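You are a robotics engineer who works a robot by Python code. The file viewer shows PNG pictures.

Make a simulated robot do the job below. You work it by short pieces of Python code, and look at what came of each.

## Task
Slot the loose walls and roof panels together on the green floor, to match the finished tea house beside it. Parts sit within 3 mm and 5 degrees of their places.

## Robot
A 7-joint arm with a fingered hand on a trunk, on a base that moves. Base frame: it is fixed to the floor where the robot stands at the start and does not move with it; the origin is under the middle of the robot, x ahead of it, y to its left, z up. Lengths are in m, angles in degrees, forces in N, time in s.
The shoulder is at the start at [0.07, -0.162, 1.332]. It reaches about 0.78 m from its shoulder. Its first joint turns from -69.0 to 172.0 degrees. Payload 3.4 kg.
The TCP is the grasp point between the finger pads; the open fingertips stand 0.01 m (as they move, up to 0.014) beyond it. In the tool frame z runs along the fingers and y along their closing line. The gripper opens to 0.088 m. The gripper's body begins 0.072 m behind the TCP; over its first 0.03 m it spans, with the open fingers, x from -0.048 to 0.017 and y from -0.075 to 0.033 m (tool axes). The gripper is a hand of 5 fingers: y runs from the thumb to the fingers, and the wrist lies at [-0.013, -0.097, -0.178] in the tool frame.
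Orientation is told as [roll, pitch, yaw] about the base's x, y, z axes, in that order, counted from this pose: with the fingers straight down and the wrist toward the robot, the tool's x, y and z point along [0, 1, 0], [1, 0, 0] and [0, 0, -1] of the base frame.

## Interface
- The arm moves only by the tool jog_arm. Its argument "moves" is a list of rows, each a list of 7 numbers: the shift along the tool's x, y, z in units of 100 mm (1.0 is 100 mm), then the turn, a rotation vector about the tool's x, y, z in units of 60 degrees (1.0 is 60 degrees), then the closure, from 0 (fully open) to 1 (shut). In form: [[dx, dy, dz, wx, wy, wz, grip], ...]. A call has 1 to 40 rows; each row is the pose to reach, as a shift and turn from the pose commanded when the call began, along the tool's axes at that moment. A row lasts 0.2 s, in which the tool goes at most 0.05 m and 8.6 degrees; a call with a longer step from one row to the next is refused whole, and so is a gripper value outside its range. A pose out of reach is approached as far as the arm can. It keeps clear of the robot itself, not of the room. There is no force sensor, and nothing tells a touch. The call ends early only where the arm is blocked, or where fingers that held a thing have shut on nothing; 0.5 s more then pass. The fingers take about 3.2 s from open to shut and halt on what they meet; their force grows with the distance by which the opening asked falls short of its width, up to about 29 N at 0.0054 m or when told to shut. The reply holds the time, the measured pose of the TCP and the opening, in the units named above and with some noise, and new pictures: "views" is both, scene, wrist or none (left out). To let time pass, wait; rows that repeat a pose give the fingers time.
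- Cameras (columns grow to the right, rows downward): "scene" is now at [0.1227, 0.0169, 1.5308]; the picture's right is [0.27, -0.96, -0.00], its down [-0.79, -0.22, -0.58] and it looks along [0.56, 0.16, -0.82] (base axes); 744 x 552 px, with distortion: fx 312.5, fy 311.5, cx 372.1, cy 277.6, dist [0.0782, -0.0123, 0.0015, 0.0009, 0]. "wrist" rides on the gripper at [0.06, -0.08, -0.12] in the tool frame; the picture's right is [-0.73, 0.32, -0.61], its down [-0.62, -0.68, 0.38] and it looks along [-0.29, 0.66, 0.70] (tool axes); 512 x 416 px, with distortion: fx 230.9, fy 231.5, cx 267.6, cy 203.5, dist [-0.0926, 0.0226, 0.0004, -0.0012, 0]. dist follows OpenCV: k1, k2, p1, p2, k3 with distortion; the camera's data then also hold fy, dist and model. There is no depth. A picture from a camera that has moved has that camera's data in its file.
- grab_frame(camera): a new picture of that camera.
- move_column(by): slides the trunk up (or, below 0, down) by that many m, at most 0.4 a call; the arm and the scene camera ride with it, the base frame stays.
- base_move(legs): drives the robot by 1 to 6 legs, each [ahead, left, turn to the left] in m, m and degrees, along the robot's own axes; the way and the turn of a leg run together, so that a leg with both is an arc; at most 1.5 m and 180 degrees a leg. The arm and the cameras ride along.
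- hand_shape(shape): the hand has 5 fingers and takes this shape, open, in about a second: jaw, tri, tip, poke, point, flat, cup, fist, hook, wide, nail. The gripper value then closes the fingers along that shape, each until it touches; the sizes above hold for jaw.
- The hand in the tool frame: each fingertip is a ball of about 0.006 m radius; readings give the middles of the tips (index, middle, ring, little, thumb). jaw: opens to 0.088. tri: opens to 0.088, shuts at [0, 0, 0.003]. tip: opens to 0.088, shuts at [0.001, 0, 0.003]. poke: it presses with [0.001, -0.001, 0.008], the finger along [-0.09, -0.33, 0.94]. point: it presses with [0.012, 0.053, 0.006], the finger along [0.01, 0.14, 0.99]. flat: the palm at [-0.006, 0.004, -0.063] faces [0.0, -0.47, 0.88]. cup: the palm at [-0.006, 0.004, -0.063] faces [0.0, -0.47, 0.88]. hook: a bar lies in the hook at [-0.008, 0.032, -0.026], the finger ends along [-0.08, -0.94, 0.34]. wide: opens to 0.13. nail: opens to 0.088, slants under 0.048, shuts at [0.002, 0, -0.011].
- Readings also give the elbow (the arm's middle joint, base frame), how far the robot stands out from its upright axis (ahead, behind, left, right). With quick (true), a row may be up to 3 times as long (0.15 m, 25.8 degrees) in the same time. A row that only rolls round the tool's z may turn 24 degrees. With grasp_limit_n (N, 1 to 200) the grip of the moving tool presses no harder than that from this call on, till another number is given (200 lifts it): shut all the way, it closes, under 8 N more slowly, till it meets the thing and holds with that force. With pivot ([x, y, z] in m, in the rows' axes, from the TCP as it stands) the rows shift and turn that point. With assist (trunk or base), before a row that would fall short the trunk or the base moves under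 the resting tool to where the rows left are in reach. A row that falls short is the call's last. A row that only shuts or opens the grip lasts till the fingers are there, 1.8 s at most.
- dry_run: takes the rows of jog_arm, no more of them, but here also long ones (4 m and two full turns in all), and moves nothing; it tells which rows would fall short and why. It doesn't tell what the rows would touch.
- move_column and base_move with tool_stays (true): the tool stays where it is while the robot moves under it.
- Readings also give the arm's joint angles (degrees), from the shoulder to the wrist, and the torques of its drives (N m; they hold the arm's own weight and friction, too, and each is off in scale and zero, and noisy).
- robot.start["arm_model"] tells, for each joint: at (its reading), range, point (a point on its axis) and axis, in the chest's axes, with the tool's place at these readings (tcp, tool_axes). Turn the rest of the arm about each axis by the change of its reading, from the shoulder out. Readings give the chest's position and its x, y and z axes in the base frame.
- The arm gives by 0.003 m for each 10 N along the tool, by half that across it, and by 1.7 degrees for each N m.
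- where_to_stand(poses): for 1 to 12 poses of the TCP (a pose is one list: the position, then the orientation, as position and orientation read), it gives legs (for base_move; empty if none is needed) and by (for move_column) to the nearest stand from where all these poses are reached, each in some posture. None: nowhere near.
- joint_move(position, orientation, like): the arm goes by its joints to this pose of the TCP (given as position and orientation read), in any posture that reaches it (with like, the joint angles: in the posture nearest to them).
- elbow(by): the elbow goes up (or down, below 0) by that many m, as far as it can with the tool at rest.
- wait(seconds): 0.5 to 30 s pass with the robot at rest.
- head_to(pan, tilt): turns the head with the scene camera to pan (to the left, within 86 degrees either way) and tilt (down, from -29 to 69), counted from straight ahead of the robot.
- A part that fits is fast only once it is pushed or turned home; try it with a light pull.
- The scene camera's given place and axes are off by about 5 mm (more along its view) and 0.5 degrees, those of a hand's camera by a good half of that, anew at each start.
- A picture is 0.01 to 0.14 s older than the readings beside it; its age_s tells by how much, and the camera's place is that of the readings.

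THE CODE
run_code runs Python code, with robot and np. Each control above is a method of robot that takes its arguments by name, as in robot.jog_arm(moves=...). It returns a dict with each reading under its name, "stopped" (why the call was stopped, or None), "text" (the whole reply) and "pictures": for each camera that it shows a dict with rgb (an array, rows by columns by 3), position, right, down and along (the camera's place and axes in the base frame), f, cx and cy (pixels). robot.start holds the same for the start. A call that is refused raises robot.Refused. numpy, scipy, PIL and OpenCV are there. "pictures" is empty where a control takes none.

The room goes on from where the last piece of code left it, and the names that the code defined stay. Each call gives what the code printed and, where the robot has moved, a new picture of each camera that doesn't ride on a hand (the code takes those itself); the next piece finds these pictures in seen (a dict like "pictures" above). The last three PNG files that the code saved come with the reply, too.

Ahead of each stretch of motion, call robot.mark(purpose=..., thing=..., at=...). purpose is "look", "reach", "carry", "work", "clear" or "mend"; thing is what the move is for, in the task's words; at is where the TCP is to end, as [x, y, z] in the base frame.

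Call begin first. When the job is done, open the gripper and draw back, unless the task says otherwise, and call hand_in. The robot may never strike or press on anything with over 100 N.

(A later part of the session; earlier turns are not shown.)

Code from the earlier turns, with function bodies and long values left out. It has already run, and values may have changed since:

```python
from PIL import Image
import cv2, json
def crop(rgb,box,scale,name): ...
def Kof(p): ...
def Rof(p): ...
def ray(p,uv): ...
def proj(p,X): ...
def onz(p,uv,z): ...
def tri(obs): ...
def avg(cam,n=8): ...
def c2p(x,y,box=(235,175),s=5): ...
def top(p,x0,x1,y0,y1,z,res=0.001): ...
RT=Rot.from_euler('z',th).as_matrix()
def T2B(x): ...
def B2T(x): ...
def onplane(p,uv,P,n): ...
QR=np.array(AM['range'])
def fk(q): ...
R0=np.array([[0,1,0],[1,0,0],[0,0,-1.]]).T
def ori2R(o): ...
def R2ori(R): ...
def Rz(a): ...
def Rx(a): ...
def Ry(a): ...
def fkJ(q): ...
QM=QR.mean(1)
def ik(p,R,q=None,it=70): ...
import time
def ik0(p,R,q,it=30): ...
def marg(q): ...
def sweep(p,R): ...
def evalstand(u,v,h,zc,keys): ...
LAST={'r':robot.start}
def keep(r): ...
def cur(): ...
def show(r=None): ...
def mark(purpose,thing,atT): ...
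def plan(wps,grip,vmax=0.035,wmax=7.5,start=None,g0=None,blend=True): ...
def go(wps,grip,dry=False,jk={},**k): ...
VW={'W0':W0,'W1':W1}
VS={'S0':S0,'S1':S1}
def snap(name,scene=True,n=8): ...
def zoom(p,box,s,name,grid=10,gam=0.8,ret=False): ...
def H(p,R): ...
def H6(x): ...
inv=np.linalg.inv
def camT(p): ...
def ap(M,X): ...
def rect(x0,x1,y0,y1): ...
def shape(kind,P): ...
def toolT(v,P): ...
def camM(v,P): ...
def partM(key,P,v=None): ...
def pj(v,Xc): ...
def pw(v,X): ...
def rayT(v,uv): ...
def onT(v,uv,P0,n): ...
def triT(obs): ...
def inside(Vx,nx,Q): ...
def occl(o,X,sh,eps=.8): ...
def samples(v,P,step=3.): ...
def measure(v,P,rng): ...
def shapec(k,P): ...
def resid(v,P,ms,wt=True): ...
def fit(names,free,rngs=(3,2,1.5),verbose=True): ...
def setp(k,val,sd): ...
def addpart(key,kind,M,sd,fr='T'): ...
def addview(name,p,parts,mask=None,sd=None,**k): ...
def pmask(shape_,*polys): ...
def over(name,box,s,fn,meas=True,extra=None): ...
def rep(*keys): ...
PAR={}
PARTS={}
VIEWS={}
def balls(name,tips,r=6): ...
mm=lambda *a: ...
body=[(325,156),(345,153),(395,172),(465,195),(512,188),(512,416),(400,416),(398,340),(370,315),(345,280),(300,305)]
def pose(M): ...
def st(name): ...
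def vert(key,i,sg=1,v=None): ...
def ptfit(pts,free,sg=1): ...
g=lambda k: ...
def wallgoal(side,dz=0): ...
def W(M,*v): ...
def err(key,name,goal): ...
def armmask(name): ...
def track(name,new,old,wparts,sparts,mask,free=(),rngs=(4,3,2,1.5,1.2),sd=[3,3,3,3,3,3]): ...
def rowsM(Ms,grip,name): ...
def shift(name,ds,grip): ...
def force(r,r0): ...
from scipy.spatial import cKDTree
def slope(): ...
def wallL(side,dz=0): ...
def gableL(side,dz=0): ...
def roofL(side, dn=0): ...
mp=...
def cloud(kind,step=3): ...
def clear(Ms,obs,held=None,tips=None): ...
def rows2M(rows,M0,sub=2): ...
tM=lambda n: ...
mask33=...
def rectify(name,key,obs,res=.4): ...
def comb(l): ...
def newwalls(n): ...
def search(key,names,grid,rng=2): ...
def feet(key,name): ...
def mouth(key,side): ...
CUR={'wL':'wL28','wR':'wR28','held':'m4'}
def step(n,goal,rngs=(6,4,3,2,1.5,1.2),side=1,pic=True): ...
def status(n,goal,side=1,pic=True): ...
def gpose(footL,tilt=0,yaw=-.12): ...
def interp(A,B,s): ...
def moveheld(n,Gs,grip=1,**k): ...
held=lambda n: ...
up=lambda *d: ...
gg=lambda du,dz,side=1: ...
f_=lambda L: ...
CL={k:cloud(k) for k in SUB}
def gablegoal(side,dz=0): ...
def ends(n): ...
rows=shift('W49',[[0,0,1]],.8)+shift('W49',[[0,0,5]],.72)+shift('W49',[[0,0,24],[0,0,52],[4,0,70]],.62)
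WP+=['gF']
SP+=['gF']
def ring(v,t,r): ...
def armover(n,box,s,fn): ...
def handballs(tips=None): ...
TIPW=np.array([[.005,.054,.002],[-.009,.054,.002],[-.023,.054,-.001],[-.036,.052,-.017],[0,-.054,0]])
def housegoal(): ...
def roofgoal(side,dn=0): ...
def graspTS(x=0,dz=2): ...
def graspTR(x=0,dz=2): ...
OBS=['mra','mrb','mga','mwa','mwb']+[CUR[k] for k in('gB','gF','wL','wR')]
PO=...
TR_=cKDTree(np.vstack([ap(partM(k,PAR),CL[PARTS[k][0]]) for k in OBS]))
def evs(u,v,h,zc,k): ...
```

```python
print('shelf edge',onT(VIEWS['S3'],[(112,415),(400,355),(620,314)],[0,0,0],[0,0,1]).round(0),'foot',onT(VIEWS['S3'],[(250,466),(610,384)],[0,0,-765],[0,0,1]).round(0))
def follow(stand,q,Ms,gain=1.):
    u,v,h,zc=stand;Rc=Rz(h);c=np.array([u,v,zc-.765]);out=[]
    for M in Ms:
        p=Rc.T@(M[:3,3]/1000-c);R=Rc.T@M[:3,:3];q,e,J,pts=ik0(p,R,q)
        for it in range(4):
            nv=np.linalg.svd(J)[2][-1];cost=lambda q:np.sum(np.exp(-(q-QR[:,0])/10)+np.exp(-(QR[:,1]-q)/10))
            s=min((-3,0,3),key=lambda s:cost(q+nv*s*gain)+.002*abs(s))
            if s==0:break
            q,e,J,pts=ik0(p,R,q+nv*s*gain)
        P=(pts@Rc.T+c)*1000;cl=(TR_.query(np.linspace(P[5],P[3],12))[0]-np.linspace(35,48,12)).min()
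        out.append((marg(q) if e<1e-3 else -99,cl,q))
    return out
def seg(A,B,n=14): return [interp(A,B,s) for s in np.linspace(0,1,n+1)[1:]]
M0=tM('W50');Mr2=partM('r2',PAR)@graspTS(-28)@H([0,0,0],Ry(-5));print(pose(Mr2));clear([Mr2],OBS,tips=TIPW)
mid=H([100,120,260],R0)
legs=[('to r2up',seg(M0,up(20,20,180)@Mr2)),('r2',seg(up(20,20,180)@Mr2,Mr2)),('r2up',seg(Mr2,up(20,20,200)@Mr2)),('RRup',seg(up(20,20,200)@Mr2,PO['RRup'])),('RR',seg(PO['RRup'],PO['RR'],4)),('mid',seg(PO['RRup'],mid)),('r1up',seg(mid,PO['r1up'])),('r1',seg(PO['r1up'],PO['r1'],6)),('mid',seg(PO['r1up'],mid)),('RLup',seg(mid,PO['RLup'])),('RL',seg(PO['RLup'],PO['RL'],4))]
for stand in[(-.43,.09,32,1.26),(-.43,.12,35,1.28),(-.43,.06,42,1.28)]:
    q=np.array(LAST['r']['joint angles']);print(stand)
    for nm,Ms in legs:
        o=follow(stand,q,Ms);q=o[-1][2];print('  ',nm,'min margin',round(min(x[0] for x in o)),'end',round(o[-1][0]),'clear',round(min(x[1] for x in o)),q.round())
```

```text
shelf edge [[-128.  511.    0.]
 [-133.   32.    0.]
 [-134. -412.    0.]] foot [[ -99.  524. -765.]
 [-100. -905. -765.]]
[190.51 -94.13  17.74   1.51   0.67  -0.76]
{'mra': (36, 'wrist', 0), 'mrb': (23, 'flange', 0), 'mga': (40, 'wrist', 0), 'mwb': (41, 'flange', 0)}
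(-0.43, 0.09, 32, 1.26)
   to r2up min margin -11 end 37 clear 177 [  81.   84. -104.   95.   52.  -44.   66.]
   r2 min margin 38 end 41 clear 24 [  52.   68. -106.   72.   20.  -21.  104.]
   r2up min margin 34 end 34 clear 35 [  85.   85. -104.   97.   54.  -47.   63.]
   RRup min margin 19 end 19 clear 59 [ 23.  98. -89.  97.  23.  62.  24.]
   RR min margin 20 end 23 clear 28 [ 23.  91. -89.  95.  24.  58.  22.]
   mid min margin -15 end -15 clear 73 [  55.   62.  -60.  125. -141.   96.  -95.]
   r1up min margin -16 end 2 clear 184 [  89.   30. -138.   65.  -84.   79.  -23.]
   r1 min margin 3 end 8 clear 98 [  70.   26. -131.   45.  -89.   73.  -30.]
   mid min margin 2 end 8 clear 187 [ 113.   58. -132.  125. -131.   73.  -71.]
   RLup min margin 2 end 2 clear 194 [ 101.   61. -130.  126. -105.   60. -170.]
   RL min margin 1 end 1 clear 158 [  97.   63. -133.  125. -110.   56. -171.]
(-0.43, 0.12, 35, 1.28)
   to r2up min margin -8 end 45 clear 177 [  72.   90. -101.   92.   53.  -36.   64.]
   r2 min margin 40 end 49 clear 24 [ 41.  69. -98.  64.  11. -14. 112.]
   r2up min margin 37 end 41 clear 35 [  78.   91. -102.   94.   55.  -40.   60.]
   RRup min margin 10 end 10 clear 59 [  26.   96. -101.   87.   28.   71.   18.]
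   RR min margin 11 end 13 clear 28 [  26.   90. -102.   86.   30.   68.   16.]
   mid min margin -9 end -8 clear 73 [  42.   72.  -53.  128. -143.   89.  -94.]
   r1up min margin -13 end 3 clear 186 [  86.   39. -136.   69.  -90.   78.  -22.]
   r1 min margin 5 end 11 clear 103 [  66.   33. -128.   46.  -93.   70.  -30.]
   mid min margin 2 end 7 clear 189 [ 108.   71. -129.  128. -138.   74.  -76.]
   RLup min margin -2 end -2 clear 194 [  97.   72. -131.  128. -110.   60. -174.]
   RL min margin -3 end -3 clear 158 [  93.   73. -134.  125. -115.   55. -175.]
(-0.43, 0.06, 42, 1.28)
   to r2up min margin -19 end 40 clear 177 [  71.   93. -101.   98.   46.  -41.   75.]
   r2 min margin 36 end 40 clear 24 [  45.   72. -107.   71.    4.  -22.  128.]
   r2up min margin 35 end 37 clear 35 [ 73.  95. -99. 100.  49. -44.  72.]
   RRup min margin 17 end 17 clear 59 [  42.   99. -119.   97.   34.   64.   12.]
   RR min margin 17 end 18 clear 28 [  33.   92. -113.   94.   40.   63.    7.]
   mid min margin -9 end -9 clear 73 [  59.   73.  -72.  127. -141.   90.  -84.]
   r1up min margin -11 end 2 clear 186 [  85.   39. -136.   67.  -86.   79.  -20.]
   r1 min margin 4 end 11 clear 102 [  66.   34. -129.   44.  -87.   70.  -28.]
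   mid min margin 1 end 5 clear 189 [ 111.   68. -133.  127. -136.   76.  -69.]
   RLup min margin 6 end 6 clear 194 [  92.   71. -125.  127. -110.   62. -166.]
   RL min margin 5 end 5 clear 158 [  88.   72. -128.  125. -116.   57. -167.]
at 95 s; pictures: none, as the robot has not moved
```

```python
PO['r2']=Mr2;PO['r2up']=up(20,20,190)@Mr2;Gr2=inv(partM('r2',PAR))@Mr2;PO['RR']=roofgoal(-1)@Gr2;PO['RRup']=roofgoal(-1,40)@Gr2
def listpost(stand,k,M=None):
    u,v,h,zc=stand;M=PO[k] if M is None else M;Rc=Rz(h);c=np.array([u,v,zc-.765]);o=sweep(Rc.T@(M[:3,3]/1000-c),Rc.T@M[:3,:3]);R={'A':[],'B':[]}
    for m,q,pts in o:
        P=(pts@Rc.T+c)*1000;cl=(TR_.query(np.linspace(P[5],P[3],12))[0]-np.linspace(35,48,12)).min()
        for fl in(0,1):
            qq=q.copy()
            if fl: qq[4]+=180;qq[5]*=-1;qq[6]+=180;qq=(qq-QM+180)%360-180+QM
            if marg(qq)>0 and qq[3]>15:R['A' if qq[5]<0 else 'B'].append((marg(qq),P[3][2],cl,qq))
    s='  %-5s'%k
    for b,l in R.items():
        if l: x=max(l,key=lambda a:a[0]);s+=' | %s elz %d..%d cl>=%d best m%d z%d %s'%(b,min(a[1] for a in l),max(a[1] for a in l),min(a[2] for a in l),x[0],x[1],x[3].round().astype(int))
    print(s)
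for stand in[(-.43,.09,0,1.15),(-.43,.04,10,1.2),(-.43,.09,32,1.26),(-.43,.06,42,1.28),(-.43,.16,40,1.28)]:
    print(stand)
    for k in PO: listpost(stand,k)
```

```text
(-0.43, 0.09, 0, 1.15)
  r2    | A elz 148..383 cl>=-25 best m42 z311 [  75   37 -104   72   51  -39   61] | B elz 160..383 cl>=-25 best m35 z315 [  76   36 -106   72 -128   38 -118]
  r2up  | A elz 305..502 cl>=112 best m31 z440 [ 104   36 -115   79   77  -50   53] | B elz 305..502 cl>=112 best m31 z440 [ 104   36 -115   79 -103   50 -127]
  RR    | A elz 159..345 cl>=41 best m28 z264 [ 25  65 -39 109 135 -53 -84] | B elz 159..410 cl>=41 best m34 z353 [  78   72 -107  109  -13   42   69]
  RRup  | A elz 175..361 cl>=66 best m24 z286 [ 26  70 -36 110 140 -56 -83] | B elz 175..416 cl>=66 best m34 z372 [  88   76 -112  110  -13   47   72]
  r1   
  r1up 
  RL    | A elz 386..549 cl>=149 best m22 z472 [ 110   21 -122  111  101  -59   -8] | B elz 483..549 cl>=157 best m6 z533 [ 123   10 -140  111  -63   41  164]
  RLup  | A elz 415..575 cl>=182 best m22 z511 [ 117   15 -125  108  111  -56  -10] | B elz 492..575 cl>=194 best m9 z550 [ 126    8 -136  108  -57   45  162]
(-0.43, 0.04, 10, 1.2)
  r2    | A elz 174..401 cl>=-20 best m42 z338 [  69   42 -105   73   39  -38   77] | B elz 196..401 cl>=-18 best m24 z367 [  78   39 -123   73 -140   32  -91]
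  r2up  | A elz 314..531 cl>=109 best m28 z457 [  98   46 -113   87   63  -53   67] | B elz 314..531 cl>=109 best m28 z457 [  98   46 -113   87 -117   53 -113]
  RR    | A elz 172..430 cl>=41 best m31 z292 [  1  64 -24 112 131 -44 -88] | B elz 172..430 cl>=41 best m31 z391 [  70   76 -110  112    0   32   50]
  RRup  | A elz 187..387 cl>=66 best m29 z303 [ -6  66 -10 114 132 -50 -84] | B elz 187..437 cl>=66 best m29 z410 [  77   82 -112  114   -6   36   59]
  r1   
  r1up 
  RL    | A elz 394..554 cl>=151 best m22 z478 [ 102   25 -123  111   91  -58    4]
  RLup  | A elz 421..585 cl>=185 best m22 z507 [ 107   21 -122  109   98  -59    3] | B elz 585..585 cl>=194 best m0 z585 [ 123    5 -146  109  -58   34  171]
(-0.43, 0.09, 32, 1.26)
  r2    | A elz 215..430 cl>=-4 best m57 z389 [ 40  68 -88  72  25 -23  91] | B elz 241..406 cl>=-3 best m16 z326 [   7   59  -29   72 -147   34 -127]
  r2up  | A elz 295..500 cl>=116 best m35 z484 [  89   85 -111   96   53  -45   65] | B elz 295..500 cl>=116 best m35 z484 [  89   85 -111   96 -127   45 -115]
  RR    | A elz 292..487 cl>=41 best m16 z330 [ -47   43   31  100  132  -65 -105] | B elz 292..499 cl>=41 best m26 z483 [  48   94 -117  100   29   55   12]
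  RRup  | A elz 295..530 cl>=66 best m12 z347 [ -52   44   39  102  134  -68 -102] | B elz 295..531 cl>=66 best m24 z506 [  53  101 -117  102   22   57   20]
  r1    | A elz 283..390 cl>=79 best m16 z364 [  68   -7  124   45 -147  -53  111] | B elz 283..390 cl>=79 best m17 z370 [ 70  -5 130  45  25  52 -66]
  r1up  | A elz 339..479 cl>=170 best m8 z457 [  87  -14  132   65 -156  -52  108] | B elz 339..479 cl>=170 best m9 z466 [ 89 -12 137  65  17  50 -69]
  RL    | A elz 403..514 cl>=152 best m19 z475 [  88   66 -122  125   69  -61    7] | B elz 500..514 cl>=157 best m3 z514 [ 104   59 -143  125 -110   51 -169]
  RLup  | A elz 431..536 cl>=187 best m17 z505 [  99   61 -128  126   75  -61   10] | B elz 491..536 cl>=194 best m4 z536 [ 109   56 -142  126 -103   53 -168]
(-0.43, 0.06, 42, 1.28)
  r2    | A elz 229..441 cl>=-1 best m58 z409 [ 27  72 -81  71  12 -22 111] | B elz 248..400 cl>=-1 best m12 z319 [ -11   51   -3   71 -151   35 -132]
  r2up  | A elz 298..626 cl>=118 best m45 z544 [ -5  99 -32  99  46 -35  84] | B elz 298..626 cl>=118 best m31 z505 [  84   94 -111   99 -132   43 -108]
  RR    | A elz 317..500 cl>=41 best m14 z334 [ -50   31   38   99  128  -66 -106] | B elz 317..500 cl>=41 best m18 z498 [  42   93 -125   99   46   62   -4]
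  RRup  | A elz 331..532 cl>=66 best m11 z351 [ -54   31   45  102  131  -70 -103] | B elz 331..533 cl>=66 best m19 z528 [  48  101 -127  102   38   62    3]
  r1    | A elz 290..400 cl>=78 best m22 z361 [  63   -1  118   44 -135  -55  110] | B elz 290..400 cl>=78 best m22 z367 [ 64   1 124  44  38  53 -68]
  r1up  | A elz 344..485 cl>=171 best m15 z458 [  83   -7  129   66 -149  -51  106] | B elz 344..488 cl>=171 best m15 z458 [ 83  -7 129  66  31  51 -74]
  RL    | A elz 405..522 cl>=153 best m18 z477 [  74   75 -112  125   64  -61   10] | B elz 461..522 cl>=157 best m7 z510 [  97   69 -140  125 -116   53 -164]
  RLup  | A elz 428..541 cl>=187 best m16 z497 [  88   72 -119  127   69  -64   13] | B elz 452..541 cl>=192 best m8 z527 [ 104   67 -139  127 -110   56 -164]
(-0.43, 0.16, 40, 1.28)
  r2    | A elz 250..429 cl>=9 best m56 z402 [  9  73 -62  59  18  -7  99] | B elz 250..429 cl>=10 best m35 z373 [ -10   65  -24   59 -127   14 -137]
  r2up  | A elz 291..612 cl>=104 best m47 z529 [ 56 100 -90  90  62 -27  57] | B elz 315..612 cl>=138 best m45 z520 [  68  100 -100   90 -118   29 -126]
  RR    | A elz 364..412 cl>=41 best m4 z381 [ -58   42   37   81  145  -77 -122] | B elz 364..412 cl>=41 best m4 z381 [-58  42  37  81 -35  77  58]
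  RRup  | A elz 399..517 cl>=66 best m4 z428 [ 110  133 -140   82  157  -76 -128] | B elz 399..517 cl>=66 best m5 z438 [ 107  130 -142   82  -19   75   49]
  r1    | A elz 264..415 cl>=86 best m25 z362 [  63    3  121   55 -130  -44   95] | B elz 264..415 cl>=86 best m25 z362 [ 63   3 121  55  50  44 -85]
  r1up  | A elz 308..493 cl>=174 best m19 z459 [  83   -3  128   76 -142  -40   91] | B elz 308..499 cl>=174 best m19 z459 [ 83  -3 128  76  38  40 -89]
  RL    | A elz 495..609 cl>=157 best m17 z498 [  63   91 -104  127   63  -56   -5] | B elz 566..609 cl>=157 best m14 z588 [ -51  120  -12  127 -127   26 -157]
  RLup  | A elz 495..643 cl>=194 best m13 z495 [-34  89   1 131  67 -65  -4] | B elz 582..642 cl>=194 best m13 z622 [ -46  127  -13  131 -121   24 -156]
at 95 s; pictures: none, as the robot has not moved
```

```python
t=time.time()
mid=H([140,110,230],R0);r1up=up(5,25,50)@PO['r1']
res=[]
for v in(.1,.16,.21):
  for h in(25,40,55,70):
    for zc in(1.18,1.26,1.34):
        stand=(-.43,v,h,zc)
        o=follow(stand,np.array([80,60,-105,95,60,-50,70.]),[mid]*4);qm=o[-1][2]
        o1=follow(stand,qm,seg(mid,r1up,10)+seg(r1up,PO['r1'],3));o2=follow(stand,qm,seg(mid,PO['RLup'],10)+seg(PO['RLup'],PO['RL'],3))
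        print(stand,'r1',round(min(x[0] for x in o1)),o1[-1][2].round(),'RL',round(min(x[0] for x in o2)),o2[-1][2].round())
print(time.time()-t)
```

```text
(-0.43, 0.1, 25, 1.18) r1 0 [  85.   24. -137.   60.   94.  -78.  153.] RL 15 [ 107.   59. -127.  128.   84.  -65.    3.]
(-0.43, 0.1, 25, 1.26) r1 3 [  68.   17. -131.   35.   91.  -74.  144.] RL 17 [  90.   57. -123.  122.   71.  -60.    5.]
(-0.43, 0.1, 25, 1.34) r1 -99 [  59.   14. -135.   29.   97.  -67.  144.] RL 21 [  75.   53. -120.  111.   63.  -54.    5.]
(-0.43, 0.1, 40, 1.18) r1 -2 [  87.   48. -136.   74.   87.  -77.  160.] RL 3 [ 102.   87. -120.  136.   78.  -76.    0.]
(-0.43, 0.1, 40, 1.26) r1 3 [  70.   40. -129.   56.   87.  -71.  155.] RL 12 [  82.   81. -117.  129.   66.  -62.    4.]
(-0.43, 0.1, 40, 1.34) r1 -99 [  49.   22. -123.   12.   97.  -66.  134.] RL 20 [  66.   73. -115.  117.   57.  -51.    8.]
(-0.43, 0.1, 55, 1.18) r1 -21 [  72.   74. -114.   82.   75.  -83.  161.] RL 3 [ 22. 116. -61. 140.  79. -47.   1.]
(-0.43, 0.1, 55, 1.26) r1 -6 [  65.   61. -125.   65.   85.  -67.  159.] RL 8 [ 27. 102. -75. 132.  62. -47.   9.]
(-0.43, 0.1, 55, 1.34) r1 9 [  46.   45. -116.   34.   93.  -61.  147.] RL 18 [  54.   90. -112.  121.   51.  -41.   14.]
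(-0.43, 0.1, 70, 1.18) r1 10 [-47.  97. -15.  85.  87. -64. 162.] RL 2 [ 39. 132. -92. 140.  79. -36.  -7.]
(-0.43, 0.1, 70, 1.26) r1 6 [ 30.  78. -91.  69.  82. -64. 159.] RL 8 [ 10. 115. -86. 132.  38. -20.  36.]
(-0.43, 0.1, 70, 1.34) r1 13 [  31.   59. -107.   41.   99.  -53.  148.] RL 18 [ 15. 100. -94. 121.  26. -22.  46.]
(-0.43, 0.16, 25, 1.18) r1 1 [  86.   34. -136.   67.   87.  -76.  153.] RL 9 [ 109.   73. -128.  131.   82.  -70.   -8.]
(-0.43, 0.16, 25, 1.26) r1 5 [  70.   27. -129.   46.   85.  -72.  147.] RL 17 [  87.   70. -120.  124.   70.  -62.   -5.]
(-0.43, 0.16, 25, 1.34) r1 -99 [  52.   15. -122.   13.   87.  -66.  133.] RL 24 [  71.   64. -117.  113.   61.  -53.   -4.]
(-0.43, 0.16, 40, 1.18) r1 -9 [  87.   57. -135.   78.   81.  -76.  158.] RL 6 [ -1. 113. -33. 136.  82. -48.  -7.]
(-0.43, 0.16, 40, 1.26) r1 3 [  69.   49. -128.   61.   82.  -68.  154.] RL 11 [  71.   93. -108.  129.   66.  -60.   -7.]
(-0.43, 0.16, 40, 1.34) r1 10 [  49.   32. -117.   23.   88.  -62.  137.] RL 21 [  61.   83. -113.  118.   56.  -47.    0.]
(-0.43, 0.16, 55, 1.18) r1 -29 [  6.  78. -37.  84.  61. -90. 152.] RL 3 [ 35. 124. -80. 138.  81. -42. -14.]
(-0.43, 0.16, 55, 1.26) r1 -1 [  57.   69. -115.   68.   78.  -65.  157.] RL 9 [ 28. 110. -87. 131.  61. -34.   2.]
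(-0.43, 0.16, 55, 1.34) r1 14 [  40.   53. -108.   39.   87.  -57.  146.] RL 18 [  34.   96. -101.  120.   47.  -31.   12.]
(-0.43, 0.16, 70, 1.18) r1 11 [-15.  98. -54.  85.  88. -56. 158.] RL 2 [ 13. 135. -97. 136.  85.  -7. -19.]
(-0.43, 0.16, 70, 1.26) r1 14 [  38.   81. -111.   69.   88.  -52.  156.] RL 10 [  13.  118. -101.  129.   10.  -11.   56.]
(-0.43, 0.16, 70, 1.34) r1 13 [  24.   63. -105.   41.  102.  -47.  144.] RL 20 [  12.  101. -103.  118.   -8.  -15.   76.]
(-0.43, 0.21, 25, 1.18) r1 2 [  86.   42. -136.   70.   82.  -75.  151.] RL 3 [ 105.   86. -121.  130.   81.  -75.  -19.]
(-0.43, 0.21, 25, 1.26) r1 6 [  69.   35. -128.   51.   81.  -69.  146.] RL 14 [  85.   80. -119.  124.   70.  -61.  -16.]
(-0.43, 0.21, 25, 1.34) r1 -99 [  52.   19. -133.   13.  100.  -61.  128.] RL 25 [  68.   72. -115.  113.   62.  -50.  -12.]
(-0.43, 0.21, 40, 1.18) r1 -15 [  84.   66. -130.   80.   75.  -76.  154.] RL 7 [ 21. 115. -58. 135.  84. -47. -20.]
(-0.43, 0.21, 40, 1.26) r1 3 [  66.   56. -125.   63.   78.  -66.  152.] RL 12 [ 50. 101. -93. 128.  68. -51. -15.]
(-0.43, 0.21, 40, 1.34) r1 12 [  47.   39. -114.   28.   84.  -59.  137.] RL 21 [  56.   90. -111.  117.   58.  -41.   -8.]
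(-0.43, 0.21, 55, 1.18) r1 0 [-66. 107.  -1.  84.  87. -57. 157.] RL 6 [ 45. 130. -92. 135.  86. -42. -29.]
(-0.43, 0.21, 55, 1.26) r1 6 [  45.   74. -104.   68.   75.  -63.  153.] RL 11 [ 22. 115. -91. 128.  61. -22.  -3.]
(-0.43, 0.21, 55, 1.34) r1 19 [  36.   56. -108.   39.   89.  -53.  143.] RL 21 [  8. 100. -86. 117.  36. -18.  22.]
(-0.43, 0.21, 70, 1.18) r1 6 [  9.  98. -84.  83.  88. -50. 154.] RL 1 [  12.  135. -107.  131.   19.    5.   40.]
(-0.43, 0.21, 70, 1.26) r1 17 [  32.   83. -113.   67.   93.  -44.  152.] RL 13 [  22.  120. -115.  124.  -15.   -6.   73.]
(-0.43, 0.21, 70, 1.34) r1 11 [  16.   63. -103.   37.  109.  -42.  137.] RL 23 [  21.  102. -120.  113.  -42.  -14.  106.]
2.122483015060425
at 95 s; pictures: none, as the robot has not moved
```

```python
for stand in[(-.42,.1,55,1.33),(-.42,.06,60,1.33),(-.42,.03,70,1.33),(-.42,.1,45,1.31),(-.42,.13,50,1.34)]:
    o=follow(stand,np.array([80,60,-105,95,60,-50,70.]),[mid]*4);qm=o[-1][2]
    o1=follow(stand,qm,seg(mid,r1up,10)+seg(r1up,PO['r1'],3));o2=follow(stand,qm,seg(mid,PO['RLup'],10)+seg(PO['RLup'],PO['RL'],3))
    print(stand,'r1',round(min(x[0] for x in o1)),o1[-1][2].round(),'RL',round(min(x[0] for x in o2)),o2[-1][2].round())
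    for k in('r2','RR','RRup'): listpost(stand,k)
print('---')
for stand in[(-.43,.08,10,1.25),(-.43,.1,20,1.28),(-.43,.08,20,1.33),(-.42,.146,20,1.3)]:
    print(stand)
    for k in('r2','r2up','RR','RRup'): listpost(stand,k)
def P6(M): return [float(x) for x in np.r_[T2B(M[:3,3]/1000),R2ori(RT@M[:3,:3])]]
print(robot.where_to_stand(poses=[P6(PO[k]) for k in PO])['text'])
```

```text
(-0.42, 0.1, 55, 1.33) r1 6 [  50.   50. -119.   46.   89.  -61.  154.] RL 15 [  54.   91. -111.  124.   49.  -43.   16.]
  r2    | A elz 289..436 cl>=15 best m48 z312 [-15  30  47  53  41 -33  -8] | B elz 289..436 cl>=15 best m31 z436 [  15   70 -102   53  132   20   19]
  RR    | A elz 387..440 cl>=41 best m5 z415 [ -60   29   36   78  148  -73 -132] | B elz 387..495 cl>=41 best m5 z415 [-60  29  36  78 -32  73  48]
  RRup  | A elz 416..432 cl>=67 best m1 z416 [ -61   24   47   80  141  -80 -124] | B elz 416..432 cl>=67 best m1 z416 [-61  24  47  80 -39  80  56]
(-0.42, 0.06, 60, 1.33) r1 6 [  49.   50. -118.   44.   93.  -61.  154.] RL 15 [  52.   91. -109.  124.   49.  -44.   22.]
  r2    | A elz 282..443 cl>=12 best m47 z308 [-18  27  49  58  35 -34   1] | B elz 282..443 cl>=12 best m21 z442 [  26   70 -123   58  143   27   23]
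  RR    | A elz 362..497 cl>=41 best m8 z391 [ -57   18   44   83  137  -73 -123] | B elz 362..497 cl>=41 best m8 z391 [-57  18  44  83 -43  73  57]
  RRup  | A elz 394..426 cl>=67 best m4 z410 [ -61   18   49   86  138  -76 -120] | B elz 394..426 cl>=67 best m4 z410 [-61  18  49  86 -42  76  60]
(-0.42, 0.03, 70, 1.33) r1 8 [  42.   57. -114.   44.   98.  -59.  154.] RL 15 [ 35.  96. -99. 125.  44. -37.  32.]
  r2    | A elz 282..443 cl>=11 best m44 z303 [-21  23  62  58  34 -35  -2] | B elz 282..443 cl>=12 best m21 z442 [ -2  72 -92  58 143  27  23]
  RR    | A elz 370..425 cl>=41 best m6 z385 [ -57    9   52   83  134  -74 -122] | B elz 370..425 cl>=41 best m6 z385 [-57   9  52  83 -46  74  58]
  RRup  | A elz 402..418 cl>=67 best m3 z402 [ -61    8   57   86  135  -77 -119] | B elz 402..418 cl>=67 best m3 z402 [-61   8  57  86 -45  77  61]
(-0.42, 0.1, 45, 1.31) r1 5 [  59.   41. -125.   47.   88.  -66.  154.] RL 15 [  67.   83. -115.  126.   56.  -54.   10.]
  r2    | A elz 263..442 cl>=8 best m59 z407 [ -4  67 -46  62   9 -15 103] | B elz 263..442 cl>=8 best m20 z332 [ -17   45   10   62 -143   28 -151]
  RR    | A elz 346..498 cl>=41 best m9 z378 [ -54   32   37   87  137  -71 -119] | B elz 346..499 cl>=41 best m9 z378 [-54  32  37  87 -43  71  61]
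  RRup  | A elz 380..527 cl>=66 best m6 z398 [ -59   32   43   90  139  -75 -117] | B elz 380..528 cl>=66 best m6 z398 [-59  32  43  90 -41  75  63]
(-0.42, 0.13, 50, 1.34) r1 8 [  48.   46. -116.   40.   86.  -61.  150.] RL 17 [  53.   89. -111.  122.   49.  -43.   12.]
  r2    | A elz 310..426 cl>=19 best m42 z403 [-12  59 -34  44  10  -2  96] | B elz 310..426 cl>=19 best m42 z425 [ 16  65 -99  44 116  16  30]
  RR    | A elz 400..488 cl>=41 best m5 z437 [ -60   39   24   71  158  -74 -140] | B elz 400..492 cl>=41 best m6 z437 [-60  39  24  71 -22  74  40]
  RRup  | A elz 436..449 cl>=66 best m1 z449 [ -64   36   35   74  154  -78 -134] | B elz 436..449 cl>=66 best m1 z449 [-64  36  35  74 -26  78  46]
---
(-0.43, 0.08, 10, 1.25)
  r2    | A elz 226..408 cl>=-5 best m50 z348 [ 58  41 -95  61  39 -30  67] | B elz 238..408 cl>=-5 best m23 z365 [  63   40 -108   61 -140   27 -104]
  r2up  | A elz 306..537 cl>=113 best m34 z478 [  91   49 -112   85   59  -46   65] | B elz 306..537 cl>=113 best m34 z478 [  91   49 -112   85 -121   46 -115]
  RR    | A elz 232..455 cl>=41 best m28 z326 [  -4   61  -20  101  135  -53 -101] | B elz 232..455 cl>=41 best m39 z420 [  56   75 -102  101    1   42   42]
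  RRup  | A elz 263..412 cl>=66 best m24 z352 [  -9   66  -13  103  140  -55 -100] | B elz 263..473 cl>=66 best m36 z442 [  62   80 -104  103   -2   45   48]
(-0.43, 0.1, 20, 1.28)
  r2    | A elz 248..422 cl>=2 best m57 z369 [ 46  52 -87  60  35 -23  70] | B elz 267..409 cl>=2 best m20 z351 [  38   51  -70   60 -144   27 -121]
  r2up  | A elz 298..544 cl>=123 best m37 z489 [  83   67 -106   88   53  -44   64] | B elz 298..544 cl>=123 best m37 z489 [  83   67 -106   88 -127   44 -116]
  RR    | A elz 281..475 cl>=41 best m23 z358 [ -29   58    2   95  140  -58 -112] | B elz 281..475 cl>=41 best m32 z438 [ -6  80 -44  95   0  49  37]
  RRup  | A elz 308..432 cl>=66 best m20 z382 [ -37   61   12   97  143  -61 -110] | B elz 308..489 cl>=66 best m29 z472 [-33  85 -17  97   3  52  37]
(-0.43, 0.08, 20, 1.33)
  r2    | A elz 308..416 cl>=12 best m40 z346 [ 29  35 -44  42  34 -25  35] | B elz 317..407 cl>=12 best m21 z371 [  39   40  -74   42 -143   19 -123]
  r2up  | A elz 310..571 cl>=113 best m39 z507 [  72   61 -100   83   46  -41   70] | B elz 330..571 cl>=144 best m30 z528 [  82   60 -116   83 -133   37 -104]
  RR    | A elz 312..485 cl>=41 best m23 z377 [ -19   53   -9   87  138  -57 -117] | B elz 312..492 cl>=41 best m32 z445 [  7  71 -59  87   0  48  34]
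  RRup  | A elz 325..517 cl>=66 best m21 z401 [ -26   57   -1   91  141  -59 -115] | B elz 325..517 cl>=66 best m30 z475 [ -2  77 -50  91   0  50  36]
(-0.42, 0.146, 20, 1.3)
  r2    | A elz 273..420 cl>=9 best m50 z335 [ 23  46 -40  52  44 -26  29] | B elz 273..420 cl>=9 best m29 z358 [  31   50  -62   52 -135   20 -137]
  r2up  | A elz 292..546 cl>=104 best m43 z501 [  77   71 -104   86   54  -38   59] | B elz 308..546 cl>=132 best m37 z501 [  77   71 -104   86 -126   38 -121]
  RR    | A elz 321..486 cl>=41 best m15 z383 [ -31   58    3   85  145  -66 -120] | B elz 321..486 cl>=41 best m22 z451 [-13  78 -40  85   0  58  34]
  RRup  | A elz 348..504 cl>=66 best m12 z416 [ -40   64   10   88  151  -67 -121] | B elz 348..504 cl>=66 best m19 z481 [-37  83 -16  88   2  61  35]
legs: [[0.075, 0.0, 0.0], [0.0, 0.0, 30.0]]
by: 0.0
at 95 s; pictures: scene
```

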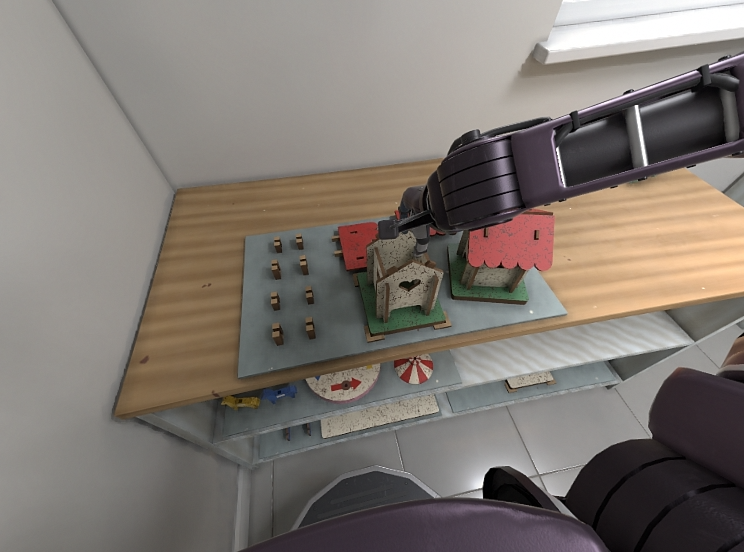

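```python
mark('reach','first roof panel',Mr2[:3,3]/1000)
Mhov=up(0,20,190)@Mr2
wp=[(mm(40,-20,232),Ry(-2)@R0),W(Mhov)]
rows=plan(wp,0,g0=.62,start=st('W50'));clear(rows2M(rows,tM('W50')),OBS,tips=TIPW);d=robot.dry_run(moves=rows)['text'];print(d)
assert d.startswith('every')
keep(robot.jog_arm(moves=rows));show()
keep(robot.hand_shape(shape='wide'));print(LAST['r']['fingertips'])
snap('51')
keep(robot.move_column(by=.178,tool_stays=True));show()
def legto(u,v,h):
    x,y,hd=LAST['r']['robot x, y, heading'];dh=h+13.2-hd;a=np.radians(dh)/2
    d=Rz(-hd-dh/2)@(T2B([u,v,0])-[x,y,0])*(a/np.sin(a) if abs(a)>1e-3 else 1);return [float(d[0]),float(d[1]),float(dh)]
lg=legto(-.425,.10,20);print(lg)
keep(robot.base_move(legs=[lg],tool_stays=True));show()
r=keep(robot.head_to(pan=-38,tilt=58));print(r['text'])
snap('52')
```

```text
{'gB50': (42, 'f0', 2), 'gF50': (43, 'f4', 3)}
every row is in reach
fingertips at the last pose, as now bent (base frame): [[0.852, 0.182, 0.969], [0.854, 0.167, 0.969], [0.831, 0.147, 1.021], [0.831, 0.137, 1.025], [0.808, 0.165, 0.971]]
t 97.3 T [ 0.1908 -0.0735  0.2079] ori [ 1.2  0.8 -0.9] gap 0.0869 q [107.8, 35.0, -117.1, 65.2, 91.6, -49.2, 34.5] tau [14.77, -1.6, 4.32, -2.26, -0.37, 0.56, 0.04] chest [0.1281, 0.2295, 1.1109]
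[[0.0045, 0.0702, -0.0124], [-0.0085, 0.0694, -0.0093], [-0.0229, 0.0628, -0.0091], [-0.0391, 0.059, -0.0247], [-0.0003, -0.0694, -0.0121]]
t 101.4 T [ 0.1921 -0.0732  0.2058] ori [ 1.3  0.7 -0.9] gap 0.1296 q [89.3, 29.7, -124.5, 56.9, 84.2, -29.1, 42.4] tau [15.27, -0.04, 3.39, -2.3, -0.22, 0.4, -0.01] chest [0.1302, 0.2298, 1.2876]
[0.044725104510154934, -0.05867778328415586, 20.300000000000004]
t 105.1 T [ 0.1908 -0.0754  0.2076] ori [ 1.6  0.4 -0.7] gap 0.1296 q [97.2, 65.8, -128.5, 95.8, 46.4, -40.0, 79.9] tau [9.9, -1.18, 4.74, -1.39, -0.32, 0.15, -0.07] chest [0.1934, 0.1936, 1.2899]
time: 106.4
position: [0.8308, 0.1682, 0.9728]
orientation: [1.6, 0.4, 12.5]
finger_gap: 0.1296
shape: wide
fingertips: [[0.0045, 0.0702, -0.0124], [-0.0087, 0.0708, -0.0111], [-0.0235, 0.071, -0.0137], [-0.0375, 0.0637, -0.0299], [0.0001, -0.0697, -0.0134]]
joint angles: [97.2, 65.8, -128.6, 95.9, 46.4, -40.0, 79.9]
joint torques: [9.44, -1.73, 4.89, -1.4, -0.42, 0.25, -0.02]
elbow: [0.612, -0.0498, 1.2905]
trunk travel left (down, up): [-0.775, 0.165]
robot x, y, heading: [0.1941, 0.196, 32.9]
stands out: [0.597, 0.261, 0.261, 0.507]
chest position: [0.1934, 0.1933, 1.2899]
chest axes: [[0.8379, 0.5458, -0.0006], [-0.5458, 0.8379, 0.0023], [0.0018, -0.0016, 1.0]]
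head pan, tilt: [-38.1, 58.1]
at 106 s; pictures: scene, w51.png, w52.png
```

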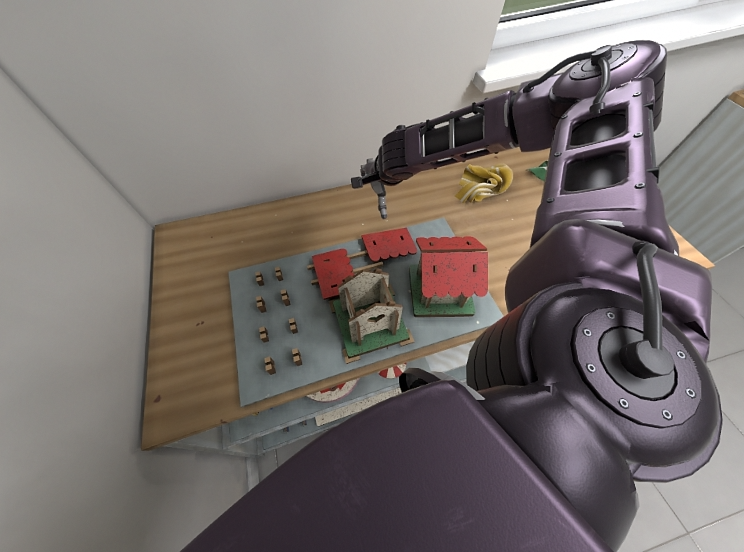

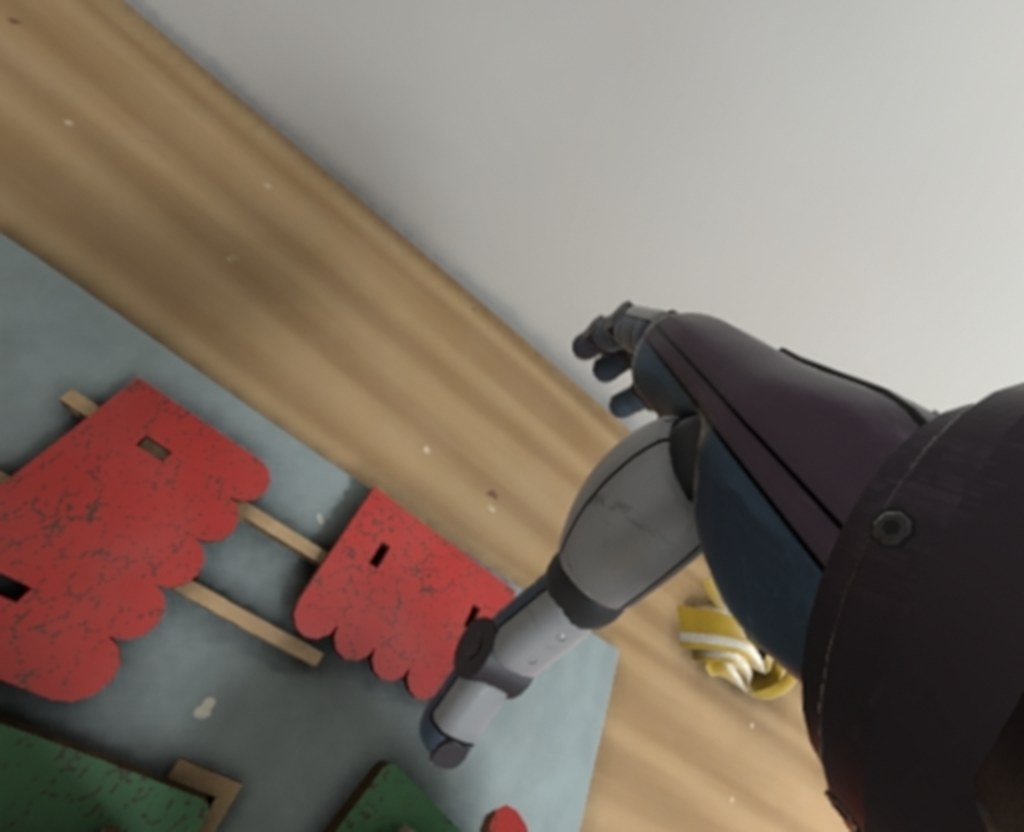

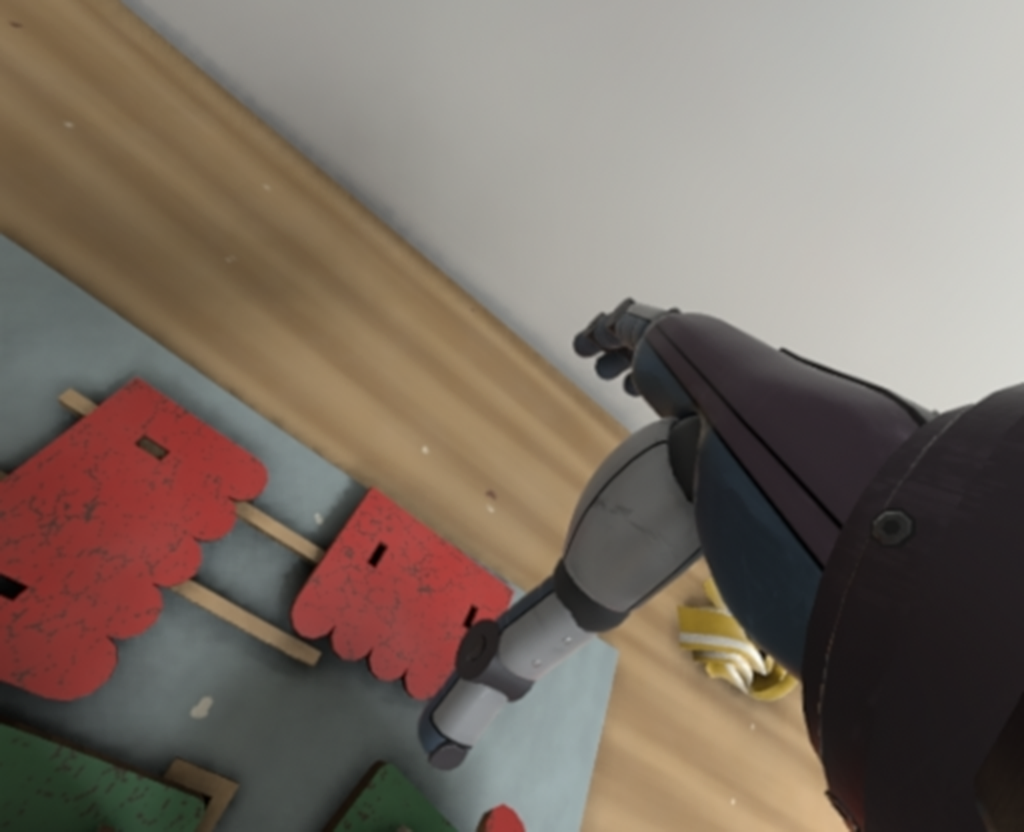

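```python
maskW=pmask((416,512),[(284,170),(298,154),(316,147)]+body[:-1]+[(310,315),(292,325),(262,348),(238,368),(230,387),(215,385),(207,362),(212,345),(225,332),(230,310),(270,285),(283,245),(310,215),(310,198),(296,192)])
def track(name,new,old,wparts,sparts,mask,free=(),rngs=(4,3,2,1.5,1.2),sd=[3,3,3,3,3,3]):
    if new: addpart(new,PARTS[old][0],partM(old,PAR),sd,PARTS[old][2])
    n=[new] if new else []
    addview('W'+name,VW['W'+name],wparts+n,mask,sd=[1.2]*3+[.2]*3);v=addview('S'+name,VS['S'+name],sparts+n,sd=[1.2]*3+[.2]*3);v['mask']=armmask(name)
    fit(['W'+name,'S'+name],n+['dW'+name,'dS'+name]+list(free),rngs=rngs)
    rep(*n,*free,'dW'+name);print('tool',pose(toolT(VIEWS['W'+name],PAR)))
SP+=['r1','r2']+list(mp)
track('52',None,None,f_(WP),f_(SP),maskW,free=['r2'])
Gr2=H([-14,2.5,0],np.eye(3))@graspTS(0,1)@H([0,0,0],Ry(-5));Mr2=partM('r2',PAR)@Gr2;print(pose(Mr2))
rows=plan([W(up(0,6,70)@Mr2),W(up(0,0,30)@Mr2,.02)],.16,g0=0,start=st('W52'));clear(rows2M(rows,tM('W52'))+[Mr2],OBS,tips=TIPW);d=robot.dry_run(moves=rows+rowsM([Mr2],.16,'W52'))['text'];print(d)
def forearm():
    r=LAST['r'];M=H(B2T(r['position'])*1000,RT.T@ori2R(r['orientation']));w=ap(M,[-13,-97,-178]);e=B2T(r['elbow'])*1000
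    print('elbow',e.round(),'forearm clearance',(TR_.query(np.linspace(w,e,12))[0]-np.linspace(35,48,12)).min().round())
if d.startswith('every'):
    keep(robot.jog_arm(moves=rows,grasp_limit_n=8));show();print(LAST['r']['fingertips']);forearm()
    snap('53')
```

```text
{'W52': (294, 0.1), 'S52': (463, 0.08)}
r2 [ 237.57 -122.09   13.17] rot [6.67 0.88 5.28] sd [0.3  0.4  0.7  0.56 0.51 0.25]
dW52 [ 0.14 -0.41 -0.25  0.07 -0.24  0.01] sd [0.44 0.34 0.22 0.1  0.11 0.05]
tool [190.19 -74.6  206.69   1.32   0.59  -0.81]
[ 191.99 -107.79   16.79    1.61    1.26   -0.64]
{'mra': (37, 'wrist', 15), 'mrb': (15, 'flange', 15), 'mga': (32, 'wrist', 15), 'mwb': (35, 'flange', 15)}
every row is in reach
fingertips at the last pose, as now bent (base frame): [[0.908, 0.158, 0.793], [0.912, 0.144, 0.791], [0.915, 0.13, 0.794], [0.912, 0.114, 0.809], [0.772, 0.122, 0.796]]
t 108.4 T [ 0.1917 -0.1058  0.0455] ori [ 1.8  1.3 -0.8] gap 0.1096 q [64.1, 54.3, -116.7, 66.7, 29.4, -20.3, 93.9] tau [9.79, 4.14, 3.56, -1.45, -0.36, 0.0, 0.0] chest [0.1934, 0.1929, 1.2892]
[[0.0046, 0.06, -0.0037], [-0.0093, 0.0618, -0.0029], [-0.0234, 0.0609, -0.0062], [-0.036, 0.0578, -0.0241], [-0.0003, -0.0607, -0.0035]]
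elbow [ -61. -193.  425.] forearm clearance 42.0
at 108 s; pictures: scene, w53.png
```

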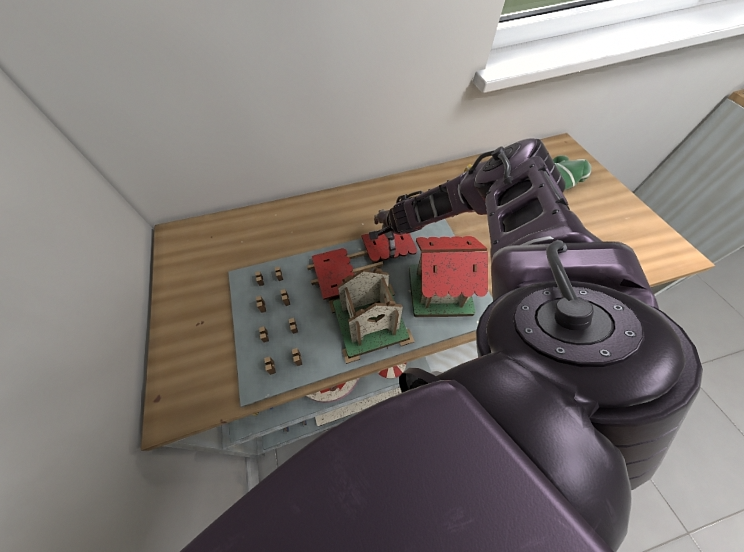

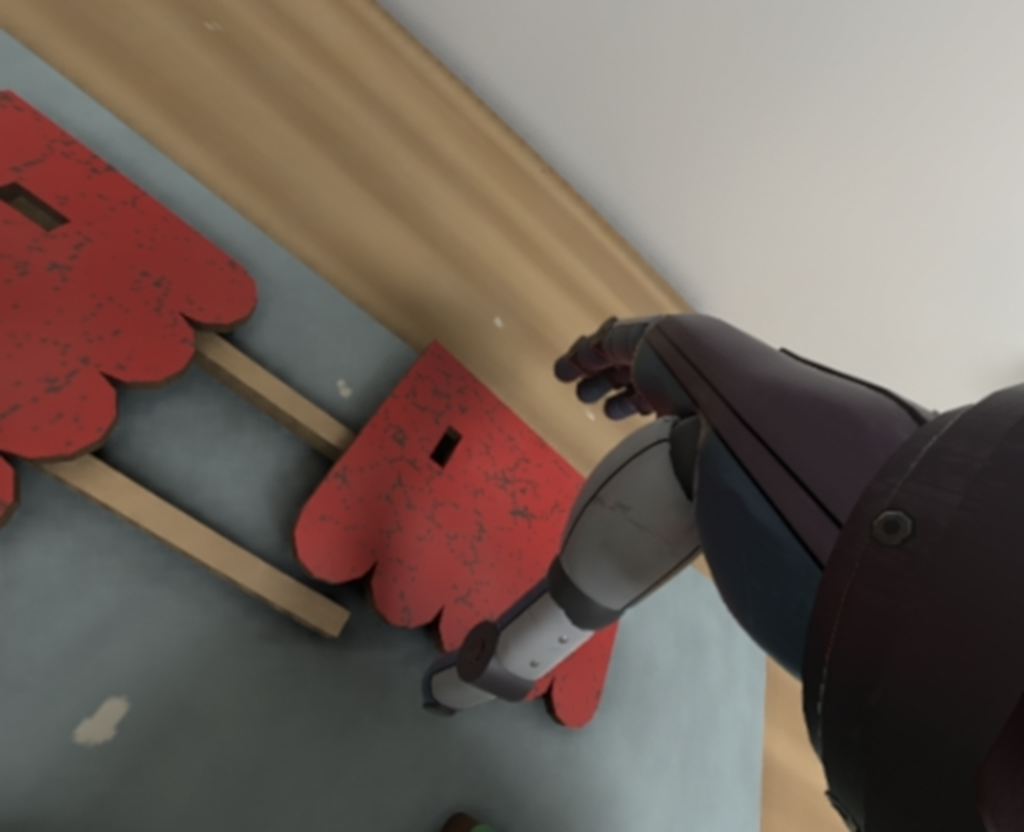

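```python
maskW=pmask((416,512),[(275,182),(288,166),(305,157)]+body[:-1]+[(310,315),(292,327),(262,352),(240,356),(222,360),(209,355),(209,335),(226,324),(235,309),(270,285),(283,245),(308,214),(288,204)])
track('53',None,None,['r1','r2'],f_(SP),maskW,free=['r2'])
def rectpart(name,key,fn,s=8):
    v=VIEWS[name];X,Y=np.meshgrid(np.arange(-80,80,1/s),np.arange(10,-105,-1/s));P=ap(partM(key,PAR,v),np.c_[X.ravel(),Y.ravel(),np.full(X.size,g('Rt')/2)])
    uv=pw(v,P).astype(np.float32).reshape(*X.shape,2);im=cv2.remap(v['rgb'],uv[...,0],uv[...,1],cv2.INTER_CUBIC)
    for x,y in shape('roof',PAR)[0]: cv2.circle(im,(int((x+80)*s),int((10-y)*s)),2,(0,255,255),-1)
    Image.fromarray(im).save(fn)
vv=['W1','W23','W24','W25','W52','W53','S1','S52']
fit(vv,['r2','dW52','dW53','Rw','Rl','rs','rhw','rhl'],rngs=(1.5,1.2));rep('r2','Rw','Rl','rs','rhw','rhl')
rectpart('W53','r1','a.png');rectpart('W53','r2','b.png');print(pose(tM('W53')))
over('W53',(120,150,340,380),5,'c.png',extra=balls('W53',LAST['r']['fingertips']))
```

```text
{'W53': (231, 0.1), 'S53': (399, 0.08)}
r2 [ 237.85 -121.78   12.61] rot [ 6.51 -0.08  5.36] sd [0.27 0.23 0.51 0.26 0.29 0.14]
dW53 [-0.33 -0.08 -0.09  0.05 -0.12 -0.01] sd [0.13 0.23 0.42 0.17 0.13 0.08]
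tool [ 192.05 -106.4    45.45    1.69    1.31   -0.75]
{'W1': (590, 0.1), 'W23': (589, 0.13), 'W24': (275, 0.16), 'W25': (306, 0.16), 'W52': (295, 0.12), 'W53': (229, 0.1), 'S1': (628, 0.08), 'S52': (463, 0.08)}
r2 [ 238.14 -122.14   12.3 ] rot [ 6.4  -0.05  5.3 ] sd [0.12 0.11 0.16 0.09 0.15 0.09]
Rw [96.67] sd [0.05]
Rl [139.46] sd [0.06]
rs [35.14] sd [0.12]
rhw [7.17] sd [0.11]
rhl [16.44] sd [0.22]
[ 192.12 -106.6    45.57    1.78    1.38   -0.67]
at 108 s; pictures: a.png, b.png, c.png
```

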